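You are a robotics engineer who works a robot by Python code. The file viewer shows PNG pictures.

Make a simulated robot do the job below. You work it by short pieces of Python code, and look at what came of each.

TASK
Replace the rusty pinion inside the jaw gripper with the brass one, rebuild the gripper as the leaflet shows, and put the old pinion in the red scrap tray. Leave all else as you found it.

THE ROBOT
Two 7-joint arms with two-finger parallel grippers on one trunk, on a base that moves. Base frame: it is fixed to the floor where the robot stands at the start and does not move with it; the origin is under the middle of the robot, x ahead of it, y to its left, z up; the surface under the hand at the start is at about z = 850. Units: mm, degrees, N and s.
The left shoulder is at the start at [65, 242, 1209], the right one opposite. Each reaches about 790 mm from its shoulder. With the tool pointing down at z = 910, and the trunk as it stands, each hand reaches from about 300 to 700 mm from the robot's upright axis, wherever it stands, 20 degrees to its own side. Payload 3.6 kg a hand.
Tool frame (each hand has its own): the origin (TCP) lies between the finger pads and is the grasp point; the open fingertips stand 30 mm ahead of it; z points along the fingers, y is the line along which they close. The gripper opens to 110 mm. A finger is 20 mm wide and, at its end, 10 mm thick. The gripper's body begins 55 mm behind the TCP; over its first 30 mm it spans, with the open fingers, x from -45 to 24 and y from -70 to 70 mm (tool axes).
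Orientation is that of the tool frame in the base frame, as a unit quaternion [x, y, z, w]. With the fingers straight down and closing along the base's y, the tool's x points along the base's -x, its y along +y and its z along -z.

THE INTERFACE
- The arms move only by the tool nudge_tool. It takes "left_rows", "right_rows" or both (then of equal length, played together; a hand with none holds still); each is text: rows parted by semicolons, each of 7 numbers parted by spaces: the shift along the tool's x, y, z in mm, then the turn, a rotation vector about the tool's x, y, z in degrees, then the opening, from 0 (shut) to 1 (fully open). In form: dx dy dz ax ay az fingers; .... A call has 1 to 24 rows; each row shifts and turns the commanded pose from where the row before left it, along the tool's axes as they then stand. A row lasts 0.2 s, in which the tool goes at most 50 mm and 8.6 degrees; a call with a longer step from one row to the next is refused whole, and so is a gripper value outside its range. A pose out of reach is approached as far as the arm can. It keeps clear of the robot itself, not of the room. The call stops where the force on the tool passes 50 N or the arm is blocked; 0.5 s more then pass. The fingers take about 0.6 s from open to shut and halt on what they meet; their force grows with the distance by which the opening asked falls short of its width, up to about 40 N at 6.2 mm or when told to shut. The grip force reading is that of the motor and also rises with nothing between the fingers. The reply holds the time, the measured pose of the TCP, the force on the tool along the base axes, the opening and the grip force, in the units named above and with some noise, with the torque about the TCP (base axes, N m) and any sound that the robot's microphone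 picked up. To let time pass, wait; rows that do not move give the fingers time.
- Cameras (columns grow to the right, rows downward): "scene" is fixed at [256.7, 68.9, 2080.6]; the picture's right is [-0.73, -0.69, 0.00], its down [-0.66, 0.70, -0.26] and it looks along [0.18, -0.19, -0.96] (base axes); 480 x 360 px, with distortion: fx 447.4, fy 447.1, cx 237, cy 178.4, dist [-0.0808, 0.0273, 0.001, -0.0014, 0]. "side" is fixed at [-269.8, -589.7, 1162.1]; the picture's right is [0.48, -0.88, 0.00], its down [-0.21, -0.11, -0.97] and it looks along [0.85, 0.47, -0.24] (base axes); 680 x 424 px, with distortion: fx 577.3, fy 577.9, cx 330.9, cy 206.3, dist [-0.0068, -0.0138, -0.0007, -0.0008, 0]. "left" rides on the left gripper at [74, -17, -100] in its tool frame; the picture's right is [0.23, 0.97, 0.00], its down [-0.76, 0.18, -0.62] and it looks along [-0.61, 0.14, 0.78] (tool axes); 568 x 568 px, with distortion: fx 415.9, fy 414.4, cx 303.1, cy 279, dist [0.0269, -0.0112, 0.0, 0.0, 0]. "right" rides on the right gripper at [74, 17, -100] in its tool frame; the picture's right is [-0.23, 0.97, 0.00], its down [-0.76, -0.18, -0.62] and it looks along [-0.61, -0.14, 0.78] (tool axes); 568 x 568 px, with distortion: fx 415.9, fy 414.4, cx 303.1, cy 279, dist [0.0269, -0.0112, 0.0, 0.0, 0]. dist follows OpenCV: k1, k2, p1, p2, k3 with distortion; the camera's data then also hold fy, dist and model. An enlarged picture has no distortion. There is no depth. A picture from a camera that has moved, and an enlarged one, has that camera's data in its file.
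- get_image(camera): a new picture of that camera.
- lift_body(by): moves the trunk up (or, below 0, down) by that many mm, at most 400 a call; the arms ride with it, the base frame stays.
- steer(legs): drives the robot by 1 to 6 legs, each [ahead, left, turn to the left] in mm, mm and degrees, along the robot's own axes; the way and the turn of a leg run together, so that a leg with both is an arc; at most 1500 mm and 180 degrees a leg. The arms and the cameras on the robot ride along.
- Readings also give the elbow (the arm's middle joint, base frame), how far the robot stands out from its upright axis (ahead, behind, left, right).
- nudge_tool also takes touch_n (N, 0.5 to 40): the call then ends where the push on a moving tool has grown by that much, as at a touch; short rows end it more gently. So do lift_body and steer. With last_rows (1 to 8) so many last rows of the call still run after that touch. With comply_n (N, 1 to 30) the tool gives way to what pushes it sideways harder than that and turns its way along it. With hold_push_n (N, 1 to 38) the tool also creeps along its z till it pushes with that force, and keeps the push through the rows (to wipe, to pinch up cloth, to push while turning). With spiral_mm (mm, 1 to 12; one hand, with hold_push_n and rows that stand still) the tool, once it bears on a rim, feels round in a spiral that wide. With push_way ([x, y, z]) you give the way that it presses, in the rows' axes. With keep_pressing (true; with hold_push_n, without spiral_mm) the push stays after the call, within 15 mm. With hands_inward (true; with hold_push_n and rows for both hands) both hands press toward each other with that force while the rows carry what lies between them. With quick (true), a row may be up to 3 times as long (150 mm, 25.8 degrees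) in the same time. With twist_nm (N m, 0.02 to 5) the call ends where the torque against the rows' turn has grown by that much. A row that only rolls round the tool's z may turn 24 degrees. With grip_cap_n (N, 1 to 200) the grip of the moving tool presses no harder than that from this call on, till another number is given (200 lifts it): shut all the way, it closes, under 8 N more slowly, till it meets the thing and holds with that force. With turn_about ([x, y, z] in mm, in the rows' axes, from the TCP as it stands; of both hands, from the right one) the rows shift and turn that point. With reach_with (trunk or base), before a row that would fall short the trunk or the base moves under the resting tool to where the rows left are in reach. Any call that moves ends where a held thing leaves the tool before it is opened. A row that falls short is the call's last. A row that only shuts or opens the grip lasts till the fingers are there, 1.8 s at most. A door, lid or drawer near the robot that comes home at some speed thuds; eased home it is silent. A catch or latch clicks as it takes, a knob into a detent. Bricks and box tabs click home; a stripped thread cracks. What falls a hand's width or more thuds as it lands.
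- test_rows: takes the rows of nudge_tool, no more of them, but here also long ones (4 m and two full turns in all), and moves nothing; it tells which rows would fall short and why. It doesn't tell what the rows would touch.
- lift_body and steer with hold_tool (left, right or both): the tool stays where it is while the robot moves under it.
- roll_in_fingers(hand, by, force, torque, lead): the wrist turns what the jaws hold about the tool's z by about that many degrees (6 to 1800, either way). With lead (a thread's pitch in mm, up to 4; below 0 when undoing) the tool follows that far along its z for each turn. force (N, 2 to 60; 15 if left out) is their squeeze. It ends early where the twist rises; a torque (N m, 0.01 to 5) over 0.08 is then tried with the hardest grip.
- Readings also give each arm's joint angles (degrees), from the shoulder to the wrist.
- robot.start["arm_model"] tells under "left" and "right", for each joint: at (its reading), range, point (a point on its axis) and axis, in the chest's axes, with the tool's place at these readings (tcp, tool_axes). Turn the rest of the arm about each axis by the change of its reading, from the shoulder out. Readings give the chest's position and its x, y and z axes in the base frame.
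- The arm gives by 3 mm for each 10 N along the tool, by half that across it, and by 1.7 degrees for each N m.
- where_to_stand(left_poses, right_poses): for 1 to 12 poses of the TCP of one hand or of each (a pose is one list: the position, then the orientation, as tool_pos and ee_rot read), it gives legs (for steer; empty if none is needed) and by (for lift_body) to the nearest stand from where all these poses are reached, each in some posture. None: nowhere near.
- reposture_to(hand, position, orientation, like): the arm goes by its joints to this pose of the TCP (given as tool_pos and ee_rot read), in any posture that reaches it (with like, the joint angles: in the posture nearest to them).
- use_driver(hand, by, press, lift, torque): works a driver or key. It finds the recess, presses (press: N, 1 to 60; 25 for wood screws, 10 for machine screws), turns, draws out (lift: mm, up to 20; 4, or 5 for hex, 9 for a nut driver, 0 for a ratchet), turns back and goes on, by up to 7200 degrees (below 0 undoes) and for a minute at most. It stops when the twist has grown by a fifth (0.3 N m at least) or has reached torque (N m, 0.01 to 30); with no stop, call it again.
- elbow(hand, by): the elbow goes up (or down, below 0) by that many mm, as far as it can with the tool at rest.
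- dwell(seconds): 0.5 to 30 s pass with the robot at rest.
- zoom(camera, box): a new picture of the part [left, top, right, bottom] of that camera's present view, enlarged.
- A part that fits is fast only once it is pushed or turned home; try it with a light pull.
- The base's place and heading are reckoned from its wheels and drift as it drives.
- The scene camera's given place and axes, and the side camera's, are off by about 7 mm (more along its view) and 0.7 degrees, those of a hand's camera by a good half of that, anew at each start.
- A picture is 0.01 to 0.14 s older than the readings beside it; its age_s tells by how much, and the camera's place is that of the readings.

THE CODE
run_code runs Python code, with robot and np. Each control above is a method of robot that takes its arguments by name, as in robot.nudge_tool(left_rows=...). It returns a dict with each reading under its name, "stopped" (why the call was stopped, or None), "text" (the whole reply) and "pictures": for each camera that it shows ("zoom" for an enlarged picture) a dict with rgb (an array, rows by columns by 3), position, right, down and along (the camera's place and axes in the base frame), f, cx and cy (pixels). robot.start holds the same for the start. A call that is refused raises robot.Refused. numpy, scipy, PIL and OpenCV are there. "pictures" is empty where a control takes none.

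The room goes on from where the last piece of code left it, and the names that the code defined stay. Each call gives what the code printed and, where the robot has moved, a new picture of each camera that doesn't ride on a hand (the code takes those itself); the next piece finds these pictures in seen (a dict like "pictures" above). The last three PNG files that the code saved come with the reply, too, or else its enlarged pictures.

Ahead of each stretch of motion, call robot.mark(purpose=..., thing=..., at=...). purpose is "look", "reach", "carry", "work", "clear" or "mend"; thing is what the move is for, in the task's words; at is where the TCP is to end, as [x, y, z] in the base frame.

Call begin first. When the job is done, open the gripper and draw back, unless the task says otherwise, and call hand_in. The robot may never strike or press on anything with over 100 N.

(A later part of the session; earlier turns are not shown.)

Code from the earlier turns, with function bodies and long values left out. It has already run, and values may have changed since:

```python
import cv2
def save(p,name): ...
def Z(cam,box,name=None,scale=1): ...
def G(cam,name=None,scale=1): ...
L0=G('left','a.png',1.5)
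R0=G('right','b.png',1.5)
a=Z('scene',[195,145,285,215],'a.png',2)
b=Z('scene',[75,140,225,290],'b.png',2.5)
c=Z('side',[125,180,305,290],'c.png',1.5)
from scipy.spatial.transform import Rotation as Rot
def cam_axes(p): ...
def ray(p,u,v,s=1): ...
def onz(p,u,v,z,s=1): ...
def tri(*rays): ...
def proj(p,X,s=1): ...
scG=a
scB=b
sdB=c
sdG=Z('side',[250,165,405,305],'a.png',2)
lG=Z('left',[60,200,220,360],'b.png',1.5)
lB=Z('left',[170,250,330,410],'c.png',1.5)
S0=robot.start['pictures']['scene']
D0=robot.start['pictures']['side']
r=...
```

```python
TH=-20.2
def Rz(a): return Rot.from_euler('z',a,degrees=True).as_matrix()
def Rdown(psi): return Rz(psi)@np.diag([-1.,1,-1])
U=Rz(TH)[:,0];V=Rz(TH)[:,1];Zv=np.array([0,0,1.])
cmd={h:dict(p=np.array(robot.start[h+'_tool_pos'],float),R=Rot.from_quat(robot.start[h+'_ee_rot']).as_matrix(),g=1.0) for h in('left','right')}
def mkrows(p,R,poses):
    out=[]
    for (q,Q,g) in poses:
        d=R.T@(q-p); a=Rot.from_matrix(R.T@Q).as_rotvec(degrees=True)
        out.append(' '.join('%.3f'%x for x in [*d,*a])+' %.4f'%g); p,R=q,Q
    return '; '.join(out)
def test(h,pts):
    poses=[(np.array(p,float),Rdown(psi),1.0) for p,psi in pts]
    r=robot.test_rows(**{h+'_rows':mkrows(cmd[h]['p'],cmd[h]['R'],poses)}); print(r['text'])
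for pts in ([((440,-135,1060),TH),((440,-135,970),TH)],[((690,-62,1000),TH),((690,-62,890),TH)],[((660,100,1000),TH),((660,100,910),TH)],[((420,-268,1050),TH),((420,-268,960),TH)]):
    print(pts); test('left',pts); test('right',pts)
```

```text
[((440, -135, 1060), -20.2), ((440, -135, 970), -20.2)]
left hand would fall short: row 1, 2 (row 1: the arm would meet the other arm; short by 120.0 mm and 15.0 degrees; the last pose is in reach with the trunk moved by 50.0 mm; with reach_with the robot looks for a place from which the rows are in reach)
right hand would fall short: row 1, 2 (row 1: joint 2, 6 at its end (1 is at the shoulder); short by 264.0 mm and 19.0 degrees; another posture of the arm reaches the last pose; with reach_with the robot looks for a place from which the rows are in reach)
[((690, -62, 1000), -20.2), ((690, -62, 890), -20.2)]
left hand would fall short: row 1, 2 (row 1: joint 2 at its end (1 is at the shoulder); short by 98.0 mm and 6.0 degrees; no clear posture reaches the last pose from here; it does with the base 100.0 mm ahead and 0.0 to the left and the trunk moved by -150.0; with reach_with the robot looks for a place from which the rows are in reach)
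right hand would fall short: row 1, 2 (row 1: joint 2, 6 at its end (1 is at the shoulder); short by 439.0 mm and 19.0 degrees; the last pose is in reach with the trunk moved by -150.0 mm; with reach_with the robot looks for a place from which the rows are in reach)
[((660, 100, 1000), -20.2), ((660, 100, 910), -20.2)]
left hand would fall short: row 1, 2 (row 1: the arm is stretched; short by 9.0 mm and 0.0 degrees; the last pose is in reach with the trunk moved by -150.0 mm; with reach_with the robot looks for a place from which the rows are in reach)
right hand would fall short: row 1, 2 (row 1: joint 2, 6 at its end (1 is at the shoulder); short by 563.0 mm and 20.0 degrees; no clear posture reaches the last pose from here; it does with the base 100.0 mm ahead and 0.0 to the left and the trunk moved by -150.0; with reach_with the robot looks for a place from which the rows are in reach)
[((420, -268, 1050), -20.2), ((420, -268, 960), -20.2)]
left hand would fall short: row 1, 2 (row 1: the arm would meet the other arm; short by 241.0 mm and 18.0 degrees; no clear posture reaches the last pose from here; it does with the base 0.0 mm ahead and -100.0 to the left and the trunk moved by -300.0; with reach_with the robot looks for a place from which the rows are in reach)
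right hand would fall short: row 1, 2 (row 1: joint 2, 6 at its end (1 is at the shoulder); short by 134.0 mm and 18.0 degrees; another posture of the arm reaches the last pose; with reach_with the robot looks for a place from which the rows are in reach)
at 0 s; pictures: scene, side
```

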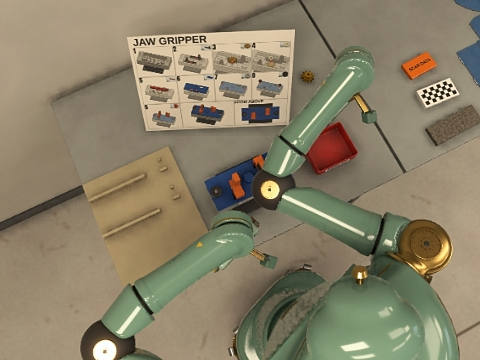

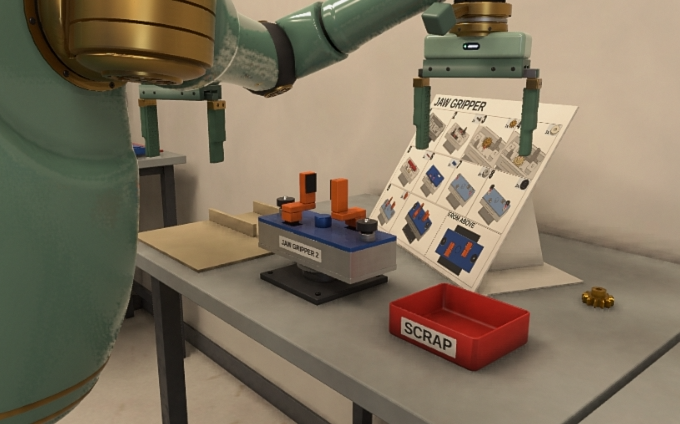

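```python
def pose(p,psi): return [float(x) for x in p]+[float(x) for x in Rot.from_matrix(Rdown(psi)).as_quat()]
LP=[pose(p,TH) for p in [(440,-135,965),(464,-225,965),(420,-268,965),(420,-268,1040),(487,-92,965),(690,-62,890),(690,-62,1000),(660,100,910),(660,100,1000),(440,30,885),(480,170,885)]]
RP=[pose(p,TH) for p in [(452,-180,935),(452,-180,1020),(400,-400,920),(558,-554,890),(558,-554,1000)]]
print(robot.where_to_stand(left_poses=LP,right_poses=RP)['text'])
print(robot.where_to_stand(left_poses=LP)['text'])
print(robot.where_to_stand(right_poses=RP)['text'])
LP2=[pose(p,TH) for p in [(440,-135,965),(487,-92,965),(452,-180,965),(690,-62,890),(690,-62,1000),(660,100,910),(660,100,1000),(440,30,885),(480,170,885)]]
print(robot.where_to_stand(left_poses=LP2,right_poses=RP)['text'])
# table edge, tray, leaflet
for uv in [(283,0),(838,397)]: 
    P=onz(L0,*uv,845,1.5); print('edge',P,P@U,P@V)
for uv in [(303,136),(337,121),(358,153),(325,174)]:
    P=onz(S0,*uv,890); print('tray',P,P@U,P@V)
print('leaf top L',tri(ray(S0,127,36),ray(D0,436,95)),'top R',tri(ray(S0,296,29),ray(D0,578,107)),'bot R',tri(ray(S0,290,125),ray(D0,475,292)),onz(S0,146,131,847))
```

```text
legs: [[150.0, -150.0, 0.0], [0.0, 0.0, -30.0]]
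by: 100.0
legs: [[75.0, -75.0, 0.0], [0.0, 0.0, -30.0]]
by: 0.0
legs: [[150.0, 0.0, 0.0]]
by: 0.0
legs: [[225.0, 0.0, 0.0], [0.0, 0.0, -15.0]]
by: 100.0
edge [318.16 -91.58 845.  ] 330.2127344003078 23.911899404011624
edge [452.96 269.29 845.  ] 332.1162930835822 409.13750824422414
tray [ 430.69 -388.03  890.  ] 538.1831869999155 -215.4486965860023
tray [ 389.72 -490.75  890.  ] 535.204692532604 -325.99406410276583
tray [ 283.99 -457.21  890.  ] 424.3962112710903 -331.02191192099696
tray [ 312.2  -345.48  890.  ] 412.288316899456 -216.42647830665
leaf top L (array([ 893.51, -201.44, 1105.7 ]), [3.93, 3.93]) top R (array([ 598.25, -504.72, 1109.44]), [3.74, 3.74]) bot R (array([ 486.84, -402.18,  855.52]), [1.3, 1.3]) [784.46 -97.64 847.  ]
at 0 s; pictures: scene, side
```

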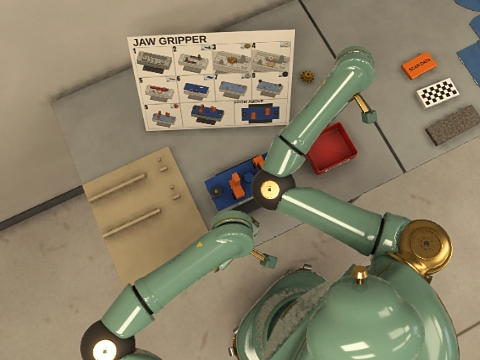

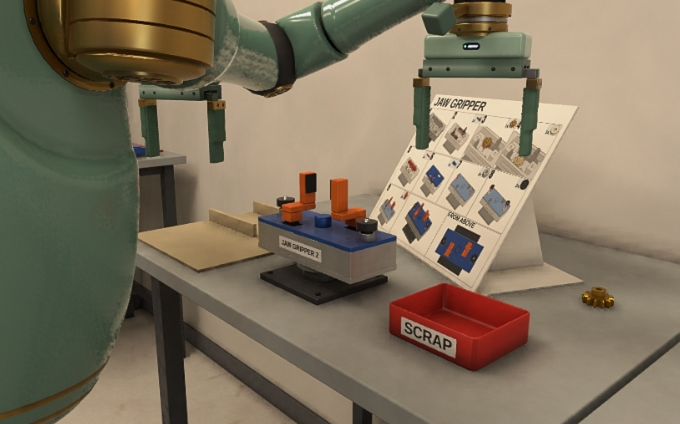

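```python
AM=robot.start['arm_model']
def fk(h,q):
    m=AM[h]; R=np.eye(3);t=np.zeros(3);pts=[];axs=[]
    for i in range(7):
        a=np.array(m['axis'][i]);a=a/np.linalg.norm(a);p=np.array(m['point'][i])
        pts.append(R@p+t);axs.append(R@a)
        Ri=Rot.from_rotvec(a*np.radians(q[i]-m['at'][i])).as_matrix()
        t=R@(p-Ri@p)+t;R=R@Ri
    return R@np.array(m['tcp'])+t,R@np.array(m['tool_axes']).T,np.array(pts),np.array(axs)
CH0=(np.array(robot.start['chest position']),np.array(robot.start['chest axes']).T)
def ik(h,P,Q,q0,chest,it=60,center=0.02):
    cp,cR=chest;P=cR.T@(P-cp);Q=cR.T@Q;q=np.array(q0,float);rg=np.array(AM[h]['range']);mid=rg.mean(1);half=(rg[:,1]-rg[:,0])/2
    for k in range(it):
        p,R,pts,axs=fk(h,q)
        e=np.r_[P-p,200*Rot.from_matrix(Q@R.T).as_rotvec()]
        J=np.r_[np.cross(axs,p-pts).T,200*axs.T]
        Ji=J.T@np.linalg.inv(J@J.T+25*np.eye(6))
        x=(q-mid)/half
        dq=Ji@e+(np.eye(7)-Ji@J)@(-center*x**5*(1 if k<it-10 else 0))*5
        dq=np.degrees(dq); dq*=min(1,10/np.abs(dq).max())
        q=np.clip(q+dq,rg[:,0],rg[:,1])
    return q,np.linalg.norm(e),np.minimum(q-rg[:,0],rg[:,1]-q).min(),cR@pts[3]+cp
def UV(u,v,z): return U*u+V*v+Zv*z
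def chest_at(u,v,hd,dz=0): return (UV(u,v,dz)+Rz(hd)@CH0[0],Rz(hd)@CH0[1])
ptsL=dict(jawL=(459,25,965),jawR=(513,-50,965),nutR=(486,-105,965),nutRup=(486,-105,1040),nutL=(486,80,965),peg2=(669,180,890),peg2up=(669,180,1000),ribs=(585,322,910),front=(400,200,885),front2=(400,330,885))
for st in [(0,0,-20),(50,0,-20),(50,-40,-20),(80,-30,-20),(95,-45,-30)]:
    print(st)
    for k,p in ptsL.items():
        q,e,mg,el=ik('left',UV(*p),Rdown(TH),AM['left']['at'],chest_at(*st)); print('  ',k,q.round(0),round(e,1),round(mg),el.round(0))
a=Z('scene',[200,230,400,360],'a.png',2); b=Z('side',[0,150,440,424],'b.png',1.5)
```

```text
(0, 0, -20)
   jawL [  93.   16.  -94.   94.  117. -103.  110.] 0.0 39 [ 452.  153. 1182.]
   jawR [  88.   -2.  -87.   65.  115. -109.  101.] 0.0 21 [ 419.   62. 1163.]
   nutR [  88.  -11.  -87.   60.  115. -109.  105.] 0.0 12 [ 394.   22. 1162.]
   nutRup [  98.  -10.  -87.   61.  127. -114.  109.] 0.0 13 [ 398.   22. 1215.]
   nutL [  91.   23.  -92.   93.  117. -104.  103.] 0.0 46 [ 455.  194. 1177.]
   peg2 [ 85.  -4. -73.   3.  97. -92.  35.] 16.1 1 [ 421.   75. 1141.]
   peg2up [  93.   -2.  -63.    9.   98. -110.   45.] 5.6 7 [ 433.   85. 1190.]
   ribs [  78.   39.  -76.   65.  108. -103.   57.] 0.0 56 [ 437.  282. 1131.]
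   front [ 76.  48. -91. 117. 100. -98. 100.] 0.0 27 [ 417.  333. 1126.]
   front2 [ 71.  68. -85. 115. 100. -92.  76.] 0.0 29 [ 362.  421. 1148.]
(50, 0, -20)
   jawL [ 95.  17. -98. 105. 116. -99. 118.] 0.0 39 [ 501.  145. 1196.]
   jawR [  91.    2.  -92.   80.  117. -105.  111.] 0.0 25 [ 477.   64. 1174.]
   nutR [  91.   -7.  -92.   75.  117. -105.  115.] 0.0 16 [ 453.   21. 1173.]
   nutRup [ 102.   -7.  -92.   76.  129. -108.  117.] 0.0 16 [ 455.   21. 1232.]
   nutL [  94.   26.  -96.  106.  116. -101.  111.] 0.0 38 [ 503.  194. 1188.]
   peg2 [  78.   16.  -75.   47.  102. -102.   62.] 0.0 39 [ 486.  140. 1116.]
   peg2up [  90.   19.  -78.   55.  117. -115.   73.] 0.0 42 [ 501.  156. 1177.]
   ribs [  78.   48.  -80.   82.  109. -101.   65.] 0.0 55 [ 468.  314. 1138.]
   front [ 75.  52. -93. 127.  97. -99. 108.] 0.0 17 [ 454.  334. 1125.]
   front2 [ 69.  74. -86. 125.  96. -90.  80.] 0.0 19 [ 384.  428. 1157.]
(50, -40, -20)
   jawL [ 95.  25. -98. 110. 116. -99. 116.] 0.0 34 [ 490.  147. 1195.]
   jawR [  92.    9.  -93.   87.  117. -104.  111.] 0.0 32 [ 477.   64. 1179.]
   nutR [  92.    1.  -94.   84.  118. -103.  116.] 0.0 24 [ 460.   19. 1180.]
   nutRup [ 103.    1.  -93.   85.  130. -106.  117.] 0.0 24 [ 460.   20. 1241.]
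   nutL [  93.   34.  -95.  109.  116. -102.  108.] 0.0 35 [ 486.  195. 1186.]
   peg2 [  78.   20.  -74.   49.  102. -102.   59.] 0.0 43 [ 475.  129. 1116.]
   peg2up [  90.   24.  -78.   57.  118. -115.   69.] 0.0 46 [ 488.  145. 1177.]
   ribs [  77.   51.  -79.   80.  109. -100.   58.] 0.0 55 [ 447.  292. 1139.]
   front [ 72.  60. -90. 128.  96. -97. 100.] 0.0 16 [ 420.  332. 1132.]
   front2 [ 68.  80. -85. 122.  97. -86.  70.] 0.0 22 [ 351.  408. 1169.]
(80, -30, -20)
   jawL [  97.   23. -100.  115.  115.  -97.  122.] 0.0 29 [ 522.  138. 1203.]
   jawR [  94.    9.  -96.   93.  118. -101.  116.] 0.0 32 [ 508.   60. 1186.]
   nutR [  94.   -1.  -96.   89.  118. -101.  121.] 0.0 22 [ 490.   13. 1187.]
   nutRup [ 105.   -0.  -95.   90.  130. -103.  121.] 0.0 23 [ 488.   14. 1251.]
   nutL [  94.   33.  -97.  115.  115. -100.  113.] 0.0 29 [ 518.  192. 1192.]
   peg2 [  77.   26.  -78.   63.  105. -102.   68.] 0.0 49 [ 507.  160. 1115.]
   peg2up [  91.   29.  -82.   70.  120. -113.   76.] 0.0 44 [ 520.  172. 1182.]
   ribs [ 77.  56. -81.  90. 109. -99.  64.] 0.0 54 [ 468.  312. 1144.]
   front [ 71.  60. -92. 134.  94. -98. 106.] 0.0 10 [ 449.  334. 1129.]
   front2 [ 66.  83. -86. 129.  94. -85.  74.] 0.0 15 [ 370.  415. 1175.]
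(95, -45, -30)
   jawL [  98.   39. -102.  130.  112.  -97.  131.] 0.0 14 [ 563.  122. 1206.]
   jawR [ 97.  25. -99. 110. 116. -97. 125.] 0.0 34 [ 559.   45. 1201.]
   nutR [  98.   14. -101.  106.  117.  -95.  130.] 0.0 37 [ 543.  -10. 1209.]
   nutRup [ 111.   14. -100.  107.  130.  -96.  129.] 0.0 34 [ 537.   -6. 1275.]
   nutL [  94.   51.  -98.  130.  113. -101.  120.] 0.0 14 [ 552.  186. 1192.]
   peg2 [ 76.  49. -81.  84. 107. -98.  74.] 0.0 57 [ 543.  182. 1130.]
   peg2up [  92.   52.  -86.   89.  122. -110.   82.] 0.0 42 [ 550.  191. 1191.]
   ribs [ 74.  77. -83. 102. 108. -91.  62.] 0.0 42 [ 479.  313. 1174.]
   front [ 63.  79. -91. 144.  85. -91. 106.] 1.0 0 [ 464.  326. 1159.]
   front2 [ 63. 103. -93. 135.  86. -70.  68.] 0.0 9 [ 376.  388. 1230.]
at 0 s; pictures: a.png, b.png
```

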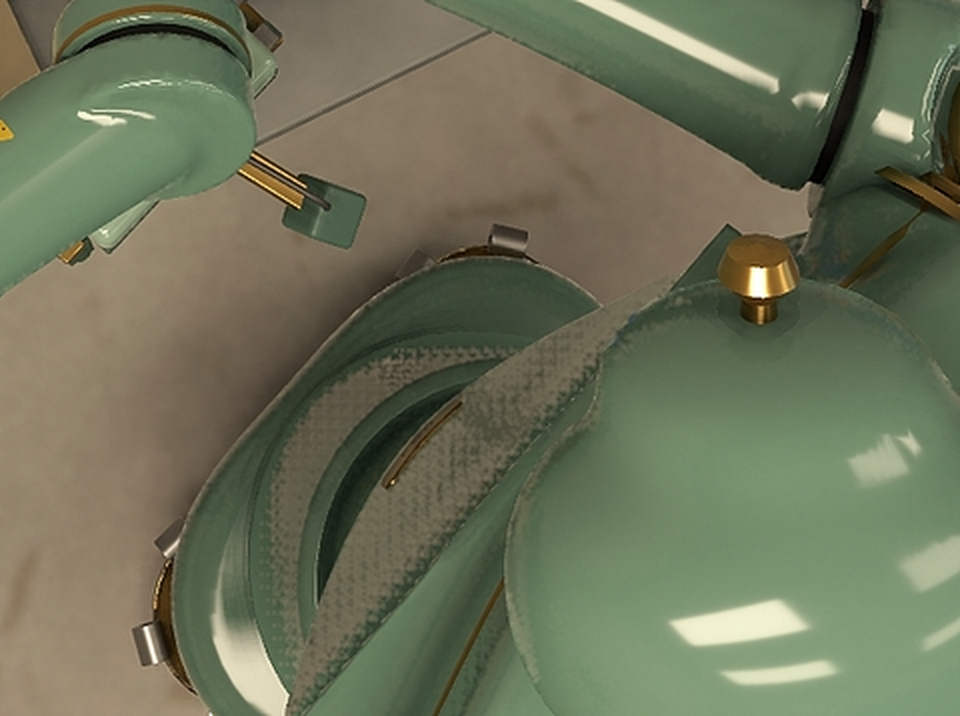

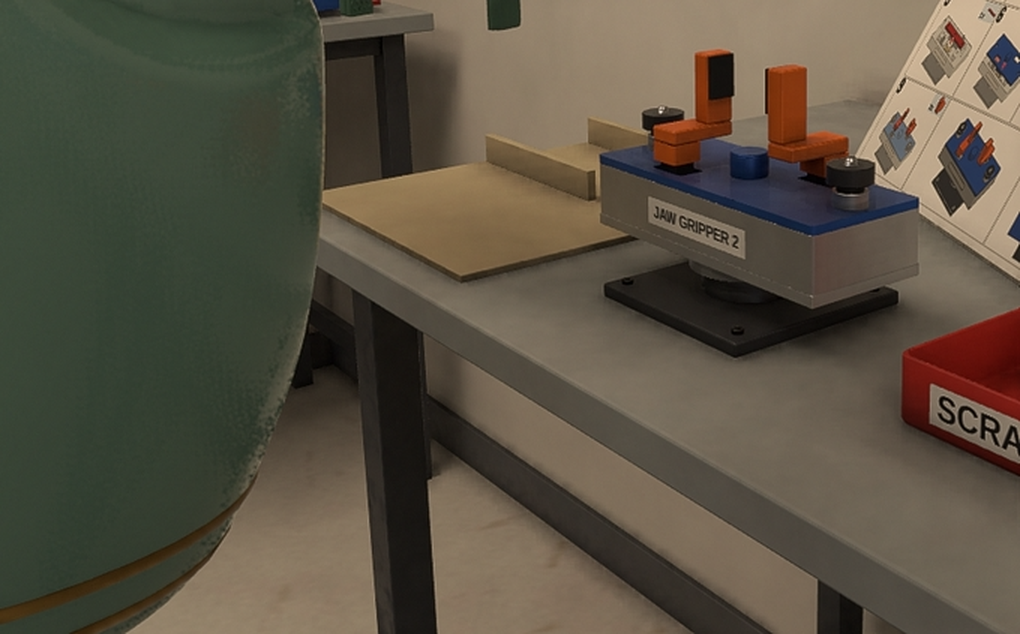

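```python
rng=np.random.default_rng(0)
ch=chest_at(50,-20,-20)
rg=np.array(AM['right']['range'])
sols=[]
for i in range(40):
    q,e,mg,el=ik('right',UV(486,-13,935),Rdown(TH),rg[:,0]+rng.random(7)*(rg[:,1]-rg[:,0]),ch,it=100)
    if e<0.5 and not any(np.abs(q-s).max()<25 for s in sols): sols.append(q); print(q.round(0),round(mg),el.round(0))
ptsR=dict(park=(400,-430,1090),tray=(477,-270,930),shaftup=(486,-13,1040),shaft=(486,-13,935),brassup=(715,-327,1000),brass=(715,-327,890))
for q0 in [AM['right']['at'],[93,16,94,94,-117,103,-110]]:
    print(q0)
    for k,p in ptsR.items():
        q,e,mg,el=ik('right',UV(*p),Rdown(TH),q0,ch); print('  ',k,q.round(0),round(e,1),round(mg),el.round(0))
```

```text
[ 105.    7. -114.   94. -106.   78. -119.] 30 [ 307. -404. 1238.]
[  86.   12.  -91.   94.  112. -105.  116.] 35 [ 293. -422. 1146.]
[88.71, -22.64, 64.87, 113.28, 27.79, 149.01, 29.86]
   park [ 95. -23.  74. 123.  35. 131.  35.] 19.5 0 [ 331. -297. 1207.]
   tray [ 42. -23.  33. 117.  47. 164.  54.] 121.4 0 [ 229. -248.  980.]
   shaftup [ 65. -23.  31. 111. -42. 164.  73.] 535.8 0 [ 297. -271. 1067.]
   shaft [ 31. -23.   1. 105.  24. 164.  82.] 331.8 0 [ 192. -220.  957.]
   brassup [ 91.   3.  43.  11. 101. 113. 133.] 0.2 9 [ 299. -425. 1199.]
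   brass [ 82.   4.  35.   8. 119.  96. 142.] 13.9 6 [ 294. -411. 1130.]
[93, 16, 94, 94, -117, 103, -110]
   park [ 170.   26.  147.  128.  -54.   54. -172.] 178.6 0 [  66. -461. 1464.]
   tray [ 150.    1.  147.  131.  -20.   15. -163.] 286.7 0 [ 206. -375. 1443.]
   shaftup [ 170.  -23.  147.  140.   56.   40. -172.] 495.8 0 [ 159. -222. 1482.]
   shaft [ 145.  -23.  147.  129.   82.   66. -172.] 525.1 0 [ 257. -258. 1410.]
   brassup [ 124.    2.  147.   53.   -8.   66. -172.] 252.2 0 [ 280. -411. 1326.]
   brass [ 101.    2.  147.   33.    2.   67. -172.] 186.0 0 [ 301. -420. 1209.]
at 0 s; pictures: none, as the robot has not moved
```

```python
qR=[86,12,-91,94,112,-105,116]
for st in [(50,-20,-20),(75,-20,-20),(75,-30,-17),(90,-20,-20)]:
    ch=chest_at(*st); print(st)
    for k,p in ptsR.items():
        for psi in ([TH] if 'brass' not in k else [TH,TH-25,TH+45,TH+65]):
            q,e,mg,el=ik('right',UV(*p),Rdown(psi),qR,ch); print('  ',k,round(psi),q.round(0),round(e,1),round(mg),el.round(0))
    for k in ['front','peg2','nutR']:
        q,e,mg,el=ik('left',UV(*ptsL[k]),Rdown(TH),AM['left']['at'],ch); print('  L',k,q.round(0),round(e,1),round(mg),el.round(0))
a=Z('scene',[260,20,390,130],'a.png',2); b=Z('side',[400,0,640,320],'b.png',2)
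```

```text
(50, -20, -20)
   park -20 [  99.   88.  -78.  123.  143. -128.   82.] 0.0 21 [ -51. -591. 1216.]
   tray -20 [  81.   56.  -87.  115.  109. -102.   91.] 0.0 29 [ 116. -578. 1154.]
   shaftup -20 [ 105.   12.  -95.   96.  130. -104.  116.] 0.0 34 [ 297. -424. 1247.]
   shaft -20 [  88.   11.  -94.   94.  112. -102.  115.] 0.0 34 [ 296. -422. 1157.]
   brassup -20 [  93.   11.  -63.   11.  100. -111.   35.] 0.2 9 [ 299. -425. 1199.]
   brassup -45 [  93.   11.  -65.   11.  101. -110.   60.] 0.2 9 [ 299. -425. 1199.]
   brassup 25 [  93.   11.  -61.   11.   97. -111.  -10.] 0.2 9 [ 299. -425. 1199.]
   brassup 45 [  93.   11.  -60.   11.   96. -111.  -30.] 0.2 9 [ 299. -425. 1199.]
   brass -20 [ 82.  12. -67.  14.  96. -96.  30.] 12.6 12 [ 301. -406. 1150.]
   brass -45 [ 84.   8. -69.   5.  98. -93.  49.] 12.2 3 [ 288. -430. 1140.]
   brass 25 [ 83.  10. -64.   8.  93. -94. -19.] 12.6 6 [ 283. -436. 1136.]
   brass 45 [ 84.   9. -63.   6.  91. -94. -40.] 12.4 4 [ 286. -432. 1138.]
  L front [ 74.  56. -92. 128.  96. -98. 104.] 0.0 16 [ 437.  334. 1128.]
  L peg2 [  78.   18.  -74.   48.  102. -102.   60.] 0.0 41 [ 481.  135. 1116.]
  L nutR [  92.   -3.  -93.   80.  118. -104.  116.] 0.0 20 [ 458.   20. 1177.]
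(75, -20, -20)
   park -20 [  93.   92.  -71.  128.  145. -127.   82.] 0.0 16 [ -51. -593. 1217.]
   tray -20 [  80.   58.  -87.  121.  108. -102.   95.] 0.0 23 [ 125. -591. 1155.]
   shaftup -20 [ 107.   12.  -96.  101.  129. -101.  120.] 0.0 35 [ 318. -435. 1256.]
   shaft -20 [  89.   12.  -96.   99.  112. -100.  119.] 0.0 35 [ 318. -434. 1163.]
   brassup -20 [  89.   27.  -71.   44.  113. -116.   54.] 0.0 42 [ 274. -502. 1174.]
   brassup -45 [  89.   27.  -73.   44.  114. -115.   79.] 0.0 42 [ 274. -503. 1177.]
   brassup 25 [  88.   26.  -68.   44.  111. -118.   10.] 0.0 42 [ 274. -501. 1171.]
   brassup 45 [  87.   26.  -67.   44.  110. -118.  -10.] 0.0 42 [ 274. -500. 1169.]
   brass -20 [  78.   21.  -67.   33.   98. -101.   41.] 0.0 31 [ 283. -475. 1123.]
   brass -45 [  79.   21.  -68.   33.   99. -100.   66.] 0.0 31 [ 283. -475. 1124.]
   brass 25 [  78.   21.  -65.   33.   97. -102.   -4.] 0.0 31 [ 283. -474. 1121.]
   brass 45 [  78.   21.  -64.   33.   96. -102.  -24.] 0.0 31 [ 283. -474. 1120.]
  L front [ 72.  58. -92. 133.  94. -99. 107.] 0.0 11 [ 455.  334. 1127.]
  L peg2 [  78.   24.  -78.   61.  104. -102.   67.] 0.0 47 [ 506.  159. 1115.]
  L nutR [  93.   -2.  -95.   86.  118. -102.  120.] 0.0 21 [ 484.   15. 1184.]
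(75, -30, -17)
   park -20 [  86.   97.  -64.  131.  144. -125.   81.] 0.0 13 [ -51. -600. 1224.]
   tray -20 [  79.   62.  -87.  124.  107. -101.   97.] 0.0 20 [ 134. -602. 1157.]
   shaftup -20 [ 107.   14.  -97.  103.  129. -100.  122.] 0.0 35 [ 329. -441. 1259.]
   shaft -20 [  90.   14.  -97.  101.  112. -100.  122.] 0.0 37 [ 331. -440. 1165.]
   brassup -20 [  88.   33.  -74.   52.  116. -116.   59.] 0.0 48 [ 270. -526. 1174.]
   brassup -45 [  89.   33.  -76.   52.  117. -115.   83.] 0.0 47 [ 270. -526. 1177.]
   brassup 25 [  87.   33.  -71.   52.  114. -117.   15.] 0.0 47 [ 271. -525. 1170.]
   brassup 45 [  87.   33.  -69.   52.  114. -118.   -5.] 0.0 46 [ 271. -524. 1168.]
   brass -20 [  77.   29.  -69.   43.  101. -102.   47.] 0.0 41 [ 276. -504. 1118.]
   brass -45 [  77.   29.  -70.   43.  102. -101.   72.] 0.0 41 [ 276. -504. 1120.]
   brass 25 [  76.   28.  -66.   43.  100. -103.    2.] 0.0 41 [ 275. -502. 1115.]
   brass 45 [  76.   28.  -65.   43.   99. -103.  -18.] 0.0 41 [ 275. -502. 1114.]
  L front [ 73.  55. -92. 130.  95. -99. 104.] 0.0 14 [ 438.  334. 1126.]
  L peg2 [  78.   19.  -76.   55.  103. -103.   64.] 0.0 42 [ 491.  145. 1114.]
  L nutR [  93.   -4.  -95.   84.  118. -103.  118.] 0.0 19 [ 471.   17. 1181.]
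(90, -20, -20)
   park -20 [  89.   95.  -67.  130.  145. -126.   81.] 0.0 14 [ -52. -593. 1220.]
   tray -20 [  80.   60.  -88.  124.  107. -102.   96.] 0.0 20 [ 131. -599. 1156.]
   shaftup -20 [108.  12. -97. 105. 129. -99. 122.] 0.0 35 [ 330. -441. 1262.]
   shaft -20 [ 90.  12. -98. 102. 112. -99. 122.] 0.0 35 [ 332. -441. 1166.]
   brassup -20 [  89.   31.  -74.   53.  116. -116.   59.] 0.0 48 [ 271. -525. 1174.]
   brassup -45 [  89.   32.  -76.   53.  117. -115.   83.] 0.0 47 [ 270. -526. 1177.]
   brassup 25 [  87.   31.  -71.   53.  115. -118.   14.] 0.0 46 [ 271. -524. 1170.]
   brassup 45 [  87.   31.  -70.   53.  114. -118.   -5.] 0.0 46 [ 271. -523. 1167.]
   brass -20 [  77.   27.  -69.   44.  101. -102.   47.] 0.0 42 [ 276. -503. 1117.]
   brass -45 [  77.   27.  -71.   44.  102. -101.   72.] 0.0 42 [ 276. -504. 1119.]
   brass 25 [  76.   27.  -67.   44.  100. -103.    2.] 0.0 42 [ 275. -502. 1114.]
   brass 45 [  76.   26.  -66.   44.   99. -104.  -18.] 0.0 42 [ 275. -501. 1113.]
  L front [ 71.  59. -93. 136.  93. -99. 110.] 0.0 8 [ 465.  334. 1126.]
  L peg2 [  78.   27.  -79.   67.  105. -102.   71.] 0.0 50 [ 520.  169. 1116.]
  L nutR [  94.   -2.  -97.   89.  118. -101.  123.] 0.0 21 [ 498.   10. 1189.]
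at 0 s; pictures: a.png, b.png
```

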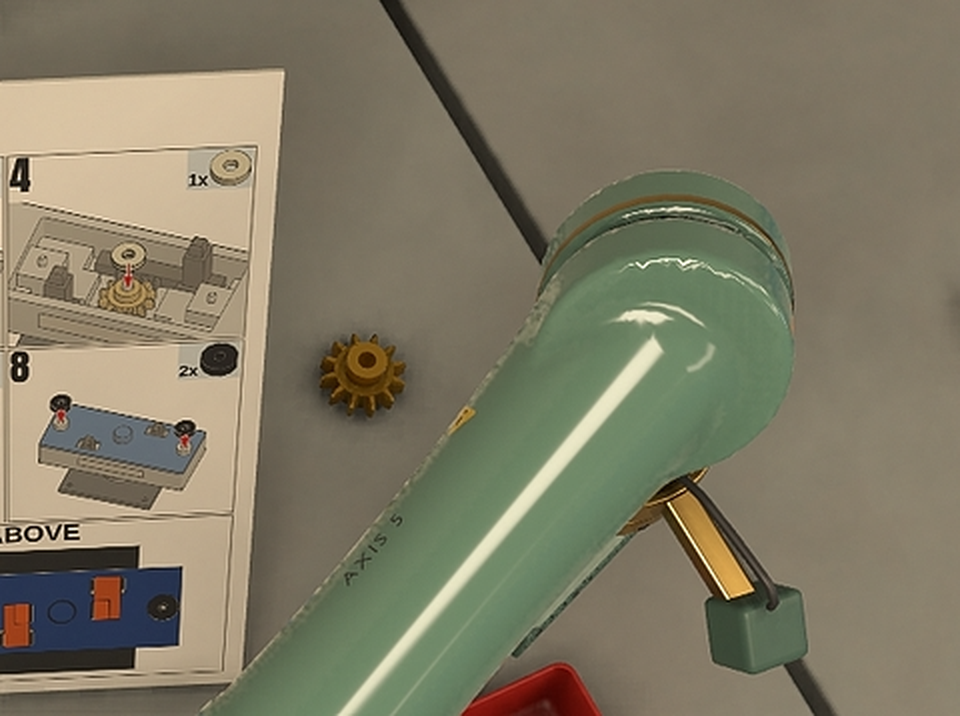

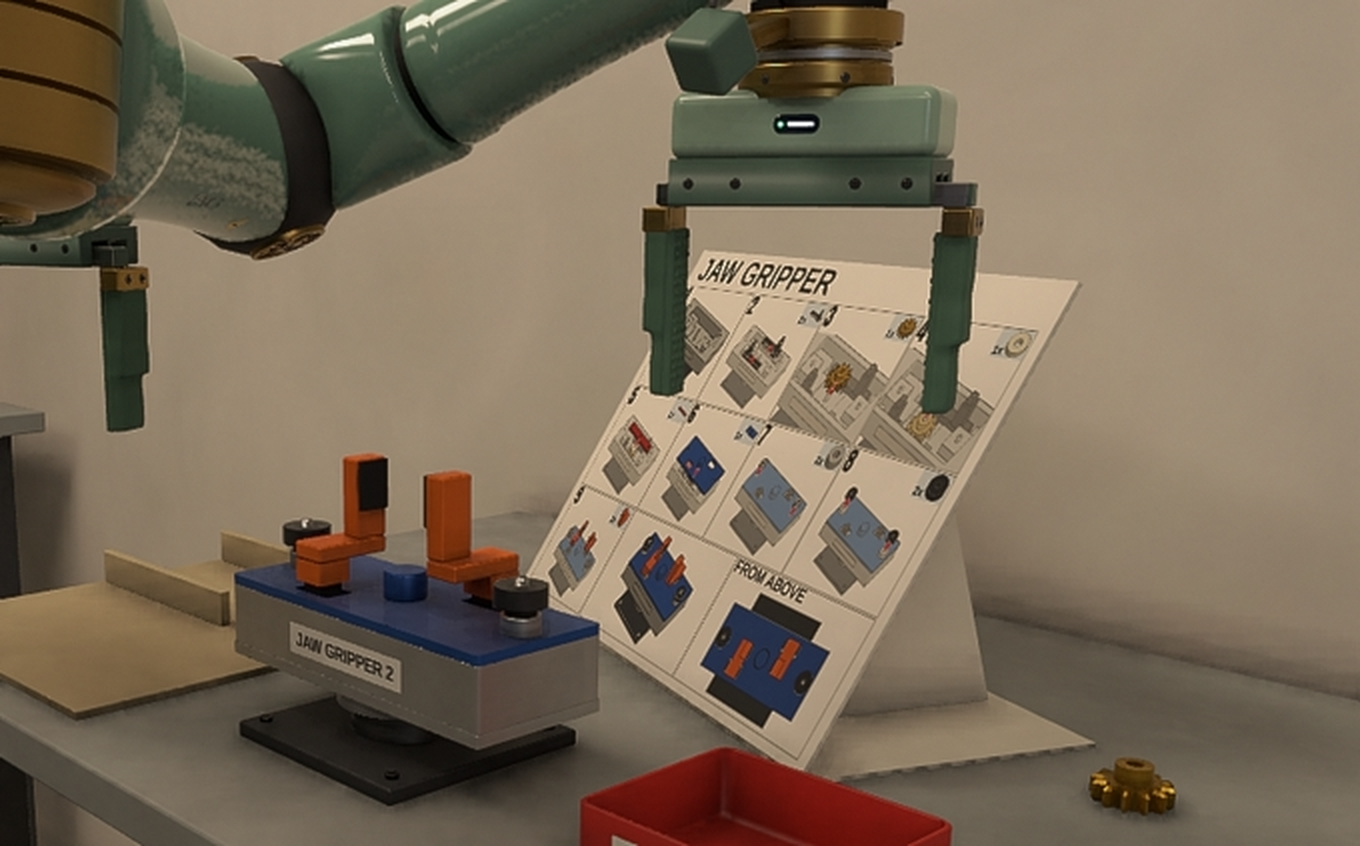

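```python
LOG=[]
def show(r,hands=('left','right')):
    LOG.append({k:v for k,v in r.items() if k!='pictures'})
    print('t',r['time'],'stopped:',r['stopped'])
    for h in hands:
        p=np.array(r[h+'_tool_pos']);R=Rot.from_quat(r[h+'_ee_rot']).as_matrix()
        e=Rot.from_matrix(R@np.diag([-1.,1,-1])).as_euler('ZYX',degrees=True)
        print(h,'pos',p,'uvz',np.array([p@U,p@V,p[2]]),'ypr',e,'F',r[h+'_wrist_force'],'M',r[h+'_moment'],'w',r[h+'_gripper_width'],'gf',r[h+'_grasp_force'],'q',r[h+'_joint angles'])
    known=['time','left_','right_','trunk','robot x','stands','chest']
    for l in r['text'].split('\n'):
        if not any(l.startswith(k) for k in known): print('  >',l)
robot.mark(purpose='reach',thing='jaw gripper',at=[391,-179,1069])
r=robot.steer(legs=[[75,-39,-20]]); print(r['text']); show(r); last=r
L1=G('left','a.png',1.5)
```

```text
time: 1.9
left_tool_pos: [393.6, -176.2, 1069.3]
left_ee_rot: [0.171, 0.985, 0.0, -0.001]
left_wrist_force: [0.5, 0.1, -0.2]
left_moment: [-0.03, 0.0, -0.01]
left_gripper_width: 109.9
left_grasp_force: 0.1
left_joint angles: [108.8, 12.5, -91.4, 113.0, 133.9, -104.8, 133.0]
left_elbow: [512.2, 90.5, 1270.5]
right_tool_pos: [301.1, -570.1, 1100.6]
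right_ee_rot: [0.171, 0.985, 0.001, 0.0]
right_wrist_force: [0.2, 0.6, -0.7]
right_moment: [0.0, 0.03, 0.02]
right_gripper_width: 109.8
right_grasp_force: 0.1
right_joint angles: [88.7, -22.6, 64.9, 113.2, 27.8, 149.0, 29.9]
right_elbow: [361.0, -307.8, 1177.8]
trunk travel left (down, up): [-325.0, 438.0]
robot x, y, heading: [67.9, -54.0, -19.7]
stands out: [452.0, 327.0, 336.0, 481.0]
chest position: [110.7, -67.2, 1212.1]
chest axes: [[0.9336, -0.335, -0.1268], [0.3378, 0.9412, 0.0003], [0.1193, -0.0432, 0.9919]]
t 1.9 stopped: None
left pos [ 393.6 -176.2 1069.3] uvz [ 430.23  -29.45 1069.3 ] ypr [-19.7    0.11  -0.02] F [0.5, 0.1, -0.2] M [-0.03, 0.0, -0.01] w 109.9 gf 0.1 q [108.8, 12.5, -91.4, 113.0, 133.9, -104.8, 133.0]
right pos [ 301.1 -570.1 1100.6] uvz [ 479.43 -431.07 1100.6 ] ypr [-19.7    0.02   0.11] F [0.2, 0.6, -0.7] M [0.0, 0.03, 0.02] w 109.8 gf 0.1 q [88.7, -22.6, 64.9, 113.2, 27.8, 149.0, 29.9]
at 2 s; pictures: scene, side, a.png
```

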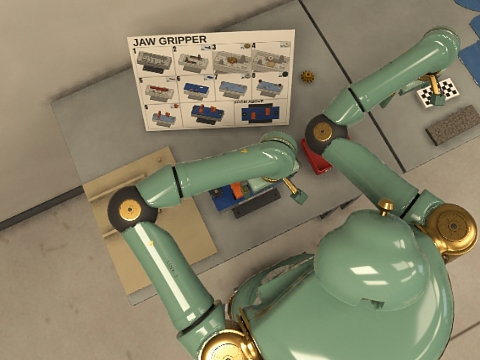

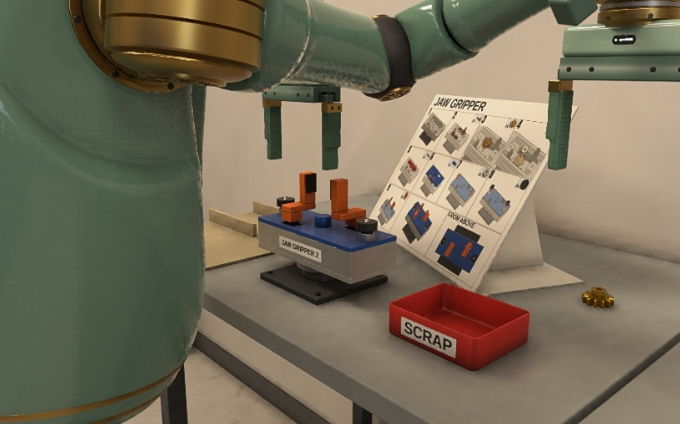

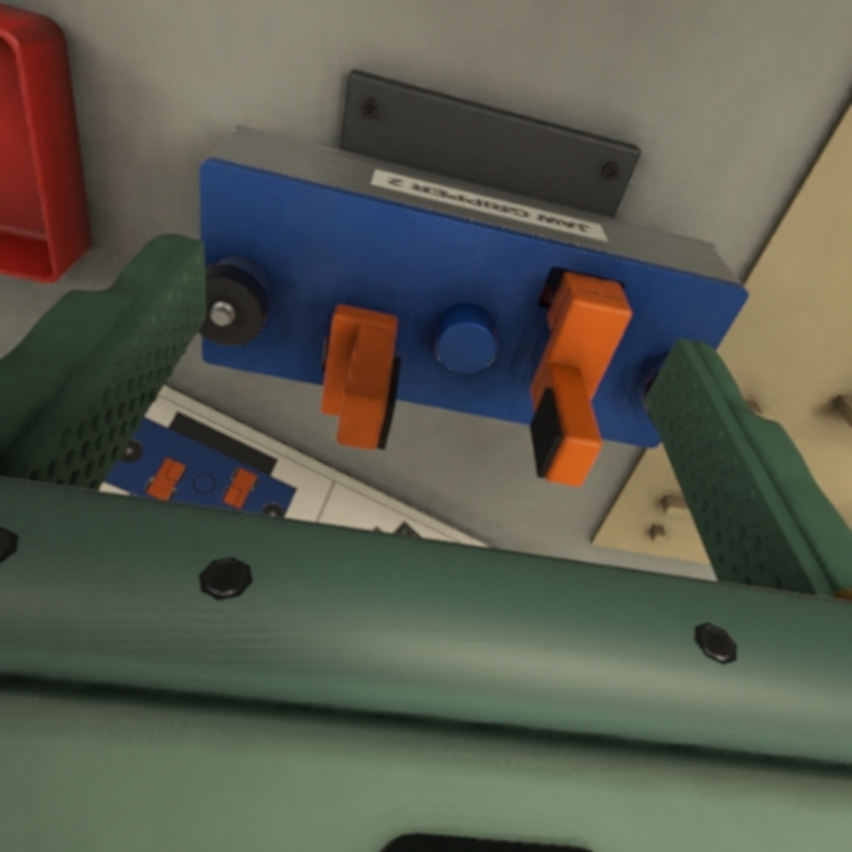

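```python
import time
def MOS(cam,box=(100,30,526,456),k=4):
    W={'left':568,'right':568}[cam]
    t=W/k; tiles=[]
    nx=int(np.ceil((box[2]-box[0])/(t*0.92)-0.1)); ny=int(np.ceil((box[3]-box[1])/(t*0.92)-0.1))
    xs=np.linspace(box[0],box[2]-t,max(nx,1)); ys=np.linspace(box[1],box[3]-t,max(ny,1))
    for y in ys:
        for x in xs:
            tiles.append(robot.zoom(camera=cam,box=[float(x),float(y),float(x+t),float(y+t)])['pictures']['zoom'])
    f=415.9*k; cx=(303.1-box[0])*k; cy=(279-box[1])*k; w=int((box[2]-box[0])*k);h=int((box[3]-box[1])*k)
    acc=np.zeros((h,w,3),np.float32);wt=np.zeros((h,w),np.float32)
    for z in tiles:
        s=f/z['f']; M=np.array([[s,0,cx-s*z['cx']],[0,s,cy-s*z['cy']]])
        hh,ww=z['rgb'].shape[:2]
        m=np.outer(np.minimum(np.arange(hh),np.arange(hh)[::-1]).clip(0,20),np.minimum(np.arange(ww),np.arange(ww)[::-1]).clip(0,20)).astype(np.float32)
        mm=cv2.warpAffine(m,M,(w,h)); acc+=cv2.warpAffine(z['rgb'].astype(np.float32),M,(w,h),flags=cv2.INTER_CUBIC,borderMode=cv2.BORDER_REPLICATE)*mm[...,None]; wt+=mm
    out={k_:tiles[0][k_] for k_ in('position','right','down','along')}
    out.update(rgb=(acc/np.maximum(wt,1e-6)[...,None]).clip(0,255).astype(np.uint8),f=f,cx=cx,cy=cy,cam=cam)
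    out['tp']=np.array(last[cam+'_tool_pos']);out['tR']=Rot.from_quat(last[cam+'_ee_rot']).as_matrix();out['w']=last[cam+'_gripper_width']
    return out
def crop(p,box,name=None,s=1,gain=1.0):
    x0,y0,x1,y1=[int(b) for b in box]
    M=np.array([[s,0,-x0*s+0.5*s-0.5],[0,s,-y0*s+0.5*s-0.5]],float)
    q=dict(p); q['rgb']=cv2.warpAffine(p['rgb'],M,(int((x1-x0)*s),int((y1-y0)*s)),flags=cv2.INTER_CUBIC if s>=1 else cv2.INTER_AREA)
    if gain!=1: q['rgb']=(255*(q['rgb']/255.)**(1/gain)).astype(np.uint8)
    q['f']=p['f']*s;q['cx']=(p['cx']-x0+0.5)*s-0.5;q['cy']=(p['cy']-y0+0.5)*s-0.5
    if name: save(q,name)
    return q
t0=time.time()
M1=MOS('left',(100,30,540,400),3); print(time.time()-t0); save(M1,'a.png')
print(M1['position'],M1['tR'].T@(M1['position']-M1['tp']), M1['tR'].T@cam_axes(M1)*100)
z=Z('left',[300,200,442,342]);print({k:v for k,v in z.items() if k!='rgb'})
z=Z('left',[0,0,142,142]);print({k:v for k,v in z.items() if k!='rgb'})
```

```text
11.396260738372803
[ 317.5 -168.8 1168.6] [ 74.34 -18.72 -99.15] [[ 22.76 -76.04 -60.82]
 [ 97.38  17.69  14.31]
 [ -0.12 -62.48  78.08]]
{'position': array([ 317.5, -168.8, 1168.6]), 'right': array([0.11, 0.99, 0.  ]), 'down': array([ 0.78, -0.09,  0.62]), 'along': array([ 0.62, -0.07, -0.78]), 'f': 1658.9, 'cx': 13.9, 'cy': 315.9, 'age_s': 0.047}
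{'position': array([ 317.5, -168.8, 1168.6]), 'right': array([0.11, 0.99, 0.  ]), 'down': array([ 0.78, -0.09,  0.62]), 'along': array([ 0.62, -0.07, -0.78]), 'f': 1675.9, 'cx': 1207.9, 'cy': 1115.1, 'age_s': 0.047}
at 2 s; pictures: a.png
```

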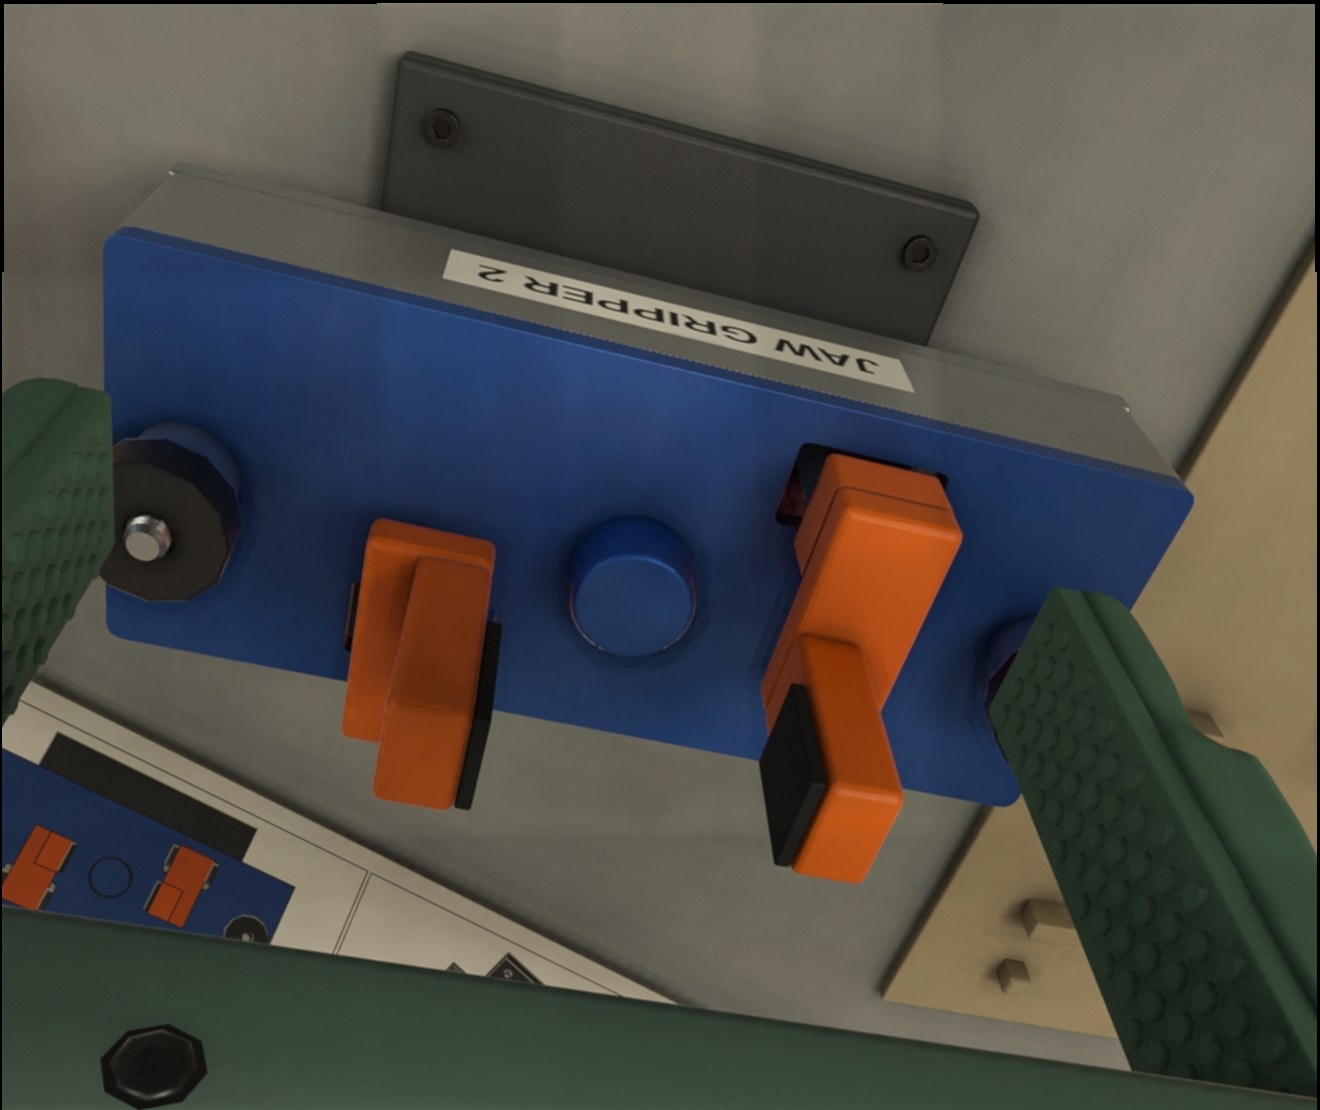

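```python
def chest_now(r): return (np.array(r['chest position']),np.array(r['chest axes']).T)
P=UV(490,-400,1100)
q,e,mg,el=ik('right',P,Rdown(TH),qR,chest_now(last)); print(q,e,mg,el)
robot.mark(purpose='reach',thing='rusty pinion (right arm into its working posture)',at=[float(x) for x in P])
try:
    r=robot.reposture_to(hand='right',position=[float(x) for x in P],orientation=pose(P,TH)[3:],like=[float(x) for x in q]); show(r); last=r
    print(r['chest position'])
except robot.Refused as ex: print('refused',ex)
```

```text
[ 111.23   75.28  -90.82  114.14  142.11 -124.6    83.66] 3.7400158036245295e-13 21.889934539698004 [  45.96 -613.35 1235.18]
refused it found no way there; nothing moved
at 2 s; pictures: scene, side
```

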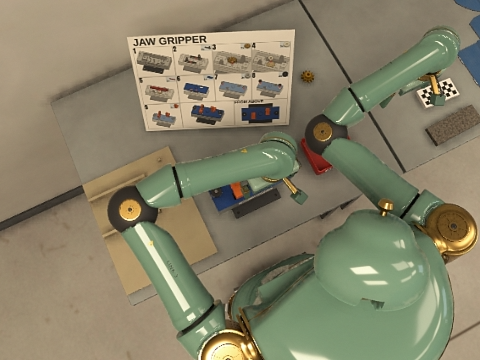

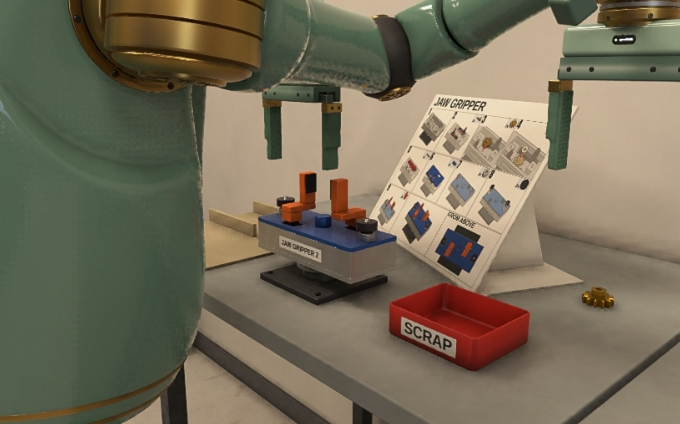

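```python
ch=chest_now(last); q0=np.array(last['right_joint angles'])
def W(h,q,ch):
    p,R,pts,axs=fk(h,q); return ch[1]@p+ch[0],ch[1]@R,pts@ch[1].T+ch[0]
def pathinfo(q0,q1):
    Ps=[W('right',q0+(q1-q0)*s,ch) for s in np.linspace(0,1,21)]
    T=np.array([p[0] for p in Ps]);a,b=T[0],T[-1]
    t=np.clip((T-a)@(b-a)/max((b-a)@(b-a),1e-9),0,1); dev=np.linalg.norm(T-a-np.outer(t,b-a),axis=1).max()
    return round(dev),round(min(a[2],b[2])-T[:,2].min()),round(min(p[2][3][2] for p in Ps))
for pk in [(490,-400,1100),(560,-400,1100),(600,-420,1050),(490,-300,1100),(490,-500,1050)]:
    print(pk); sols=[]
    for i in range(30):
        q,e,mg,el=ik('right',UV(*pk),Rdown(TH),rg[:,0]+rng.random(7)*(rg[:,1]-rg[:,0]),ch,it=70,center=0.004)
        if e<0.5 and not any(np.abs(q-s).max()<25 for s in sols): sols.append(q); print('  ',q.round(0),round(mg),'elbow',np.array([el@U,el@V,el[2]]).round(0),pathinfo(q0,q))
```

```text
(490, -400, 1100)
   [ 136.   73. -120.  114.  140. -114.   76.] 24 elbow [ 248. -557. 1269.] (683, 0, 1178)
   [-10. 135.   5. 114. 147. -71.  43.] 12 elbow [ 243. -483. 1416.] (499, 3, 1054)
   [  91.   74.  -67.  114. -135.  134.  171.] 1 elbow [ 262. -558. 1209.] (378, 0, 1178)
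   [  90.   74.  -66.  114.  145. -135.   91.] 19 elbow [ 262. -558. 1207.] (588, 0, 1178)
   [  68.   69.  -38.  114. -157.  156.  154.] 7 elbow [ 276. -549. 1165.] (327, 0, 1142)
   [ -24.  113.   35.  114.  139. -101.   67.] 25 elbow [ 242. -547. 1313.] (472, 16, 1016)
(560, -400, 1100)
   [  88.   62.  -62.   97.  143. -141.   89.] 21 elbow [ 319. -529. 1195.] (577, 0, 1178)
   [  89.   62.  -64.   97. -145.  140.  161.] 11 elbow [ 318. -529. 1199.] (379, 0, 1178)
   [ -54.  117.   67.   97.  139. -111.   69.] 12 elbow [ 302. -531. 1278.] (502, 44, 987)
   [130. -23. 119.  97. -94. -87. -36.] 0 elbow [ 405. -166. 1359.] (279, 0, 1178)
(600, -420, 1050)
   [  79.  -15.   57.   86.   -2. -155.    6.] 8 elbow [ 444. -204. 1127.] (327, 0, 1127)
   [ 129.   55. -132.   86.  136.  -91.   50.] 15 elbow [ 330. -506. 1297.] (689, 0, 1178)
   [106. -22.  97.  86.  49. 105.  83.] 1 elbow [ 445. -176. 1252.] (16, 0, 1178)
   [-44. 131.  35.  86. 141. -83.  44.] 16 elbow [ 333. -491. 1326.] (486, 0, 1011)
   [ 110.   60. -102.   86.  131. -108.   61.] 33 elbow [ 329. -520. 1242.] (639, 0, 1178)
   [  75.   55.  -51.   86.  130. -140.   79.] 24 elbow [ 339. -508. 1152.] (532, 0, 1151)
   [  90.  -20.   73.   86.  -35. -130.  -17.] 3 elbow [ 448. -181. 1178.] (307, 0, 1178)
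   [ 79. -16.  57.  86.  46. 154.  55.] 7 elbow [ 444. -203. 1128.] (14, 0, 1128)
   [  84.   58.  -64.   86. -145.  130.  159.] 13 elbow [ 334. -516. 1178.] (379, 0, 1178)
(490, -300, 1100)
   [ 112.   62.  -92.  120. -119.  119. -162.] 10 elbow [ 316. -528. 1252.] (401, 0, 1178)
   [ -30.  128.   41.  120.  -91.   88. -155.] 17 elbow [ 293. -501. 1359.] (381, 17, 1022)
   [-37. 124.  50. 120. 139. -94.  82.] 23 elbow [ 298. -511. 1335.] (506, 27, 1011)
   [ 113.   62.  -93.  120.  142. -118.   98.] 22 elbow [ 315. -528. 1255.] (626, 0, 1178)
   [  77.   56.  -49.  120. -157.  158.  172.] 0 elbow [ 339. -510. 1161.] (325, 0, 1159)
(490, -500, 1050)
   [-12. 132. -10. 104. -68.  63. 168.] 4 elbow [ 246. -499. 1395.] (369, 0, 1049)
   [ 88. -13.  74. 104.  47. 133.  42.] 10 elbow [ 455. -222. 1167.] (1, 0, 1167)
   [-17. 147. -20. 104. -42.  51. 156.] 0 elbow [ 280. -444. 1431.] (391, 0, 1055)
   [-11. 128.  -7. 104. 142. -68.  27.] 19 elbow [ 237. -515. 1379.] (457, 0, 1047)
   [ -20.  102.   23.  104. -111.  101.  168.] 4 elbow [ 210. -568. 1268.] (317, 0, 1012)
   [116. -13. 105. 104. -79. -91. -60.] 10 elbow [ 444. -221. 1302.] (303, 0, 1178)
   [ 129.   83. -119.  104.  130. -112.   57.] 28 elbow [ 210. -573. 1230.] (668, 0, 1178)
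   [  82.  -11.   68.  104.  -21. -146.  -30.] 12 elbow [ 451. -231. 1139.] (315, 0, 1139)
   [ 141.   82. -132.  104. -120.  109.  165.] 7 elbow [ 210. -572. 1239.] (471, 0, 1178)
   [153.  15. 147. 104.  -1.  47. 124.] 0 elbow [ 336. -361. 1442.] (144, 14, 1178)
   [ 134.   -4.  125.  104. -107.  -66.  -58.] 19 elbow [ 407. -264. 1386.] (310, 0, 1178)
at 2 s; pictures: none, as the robot has not moved
```

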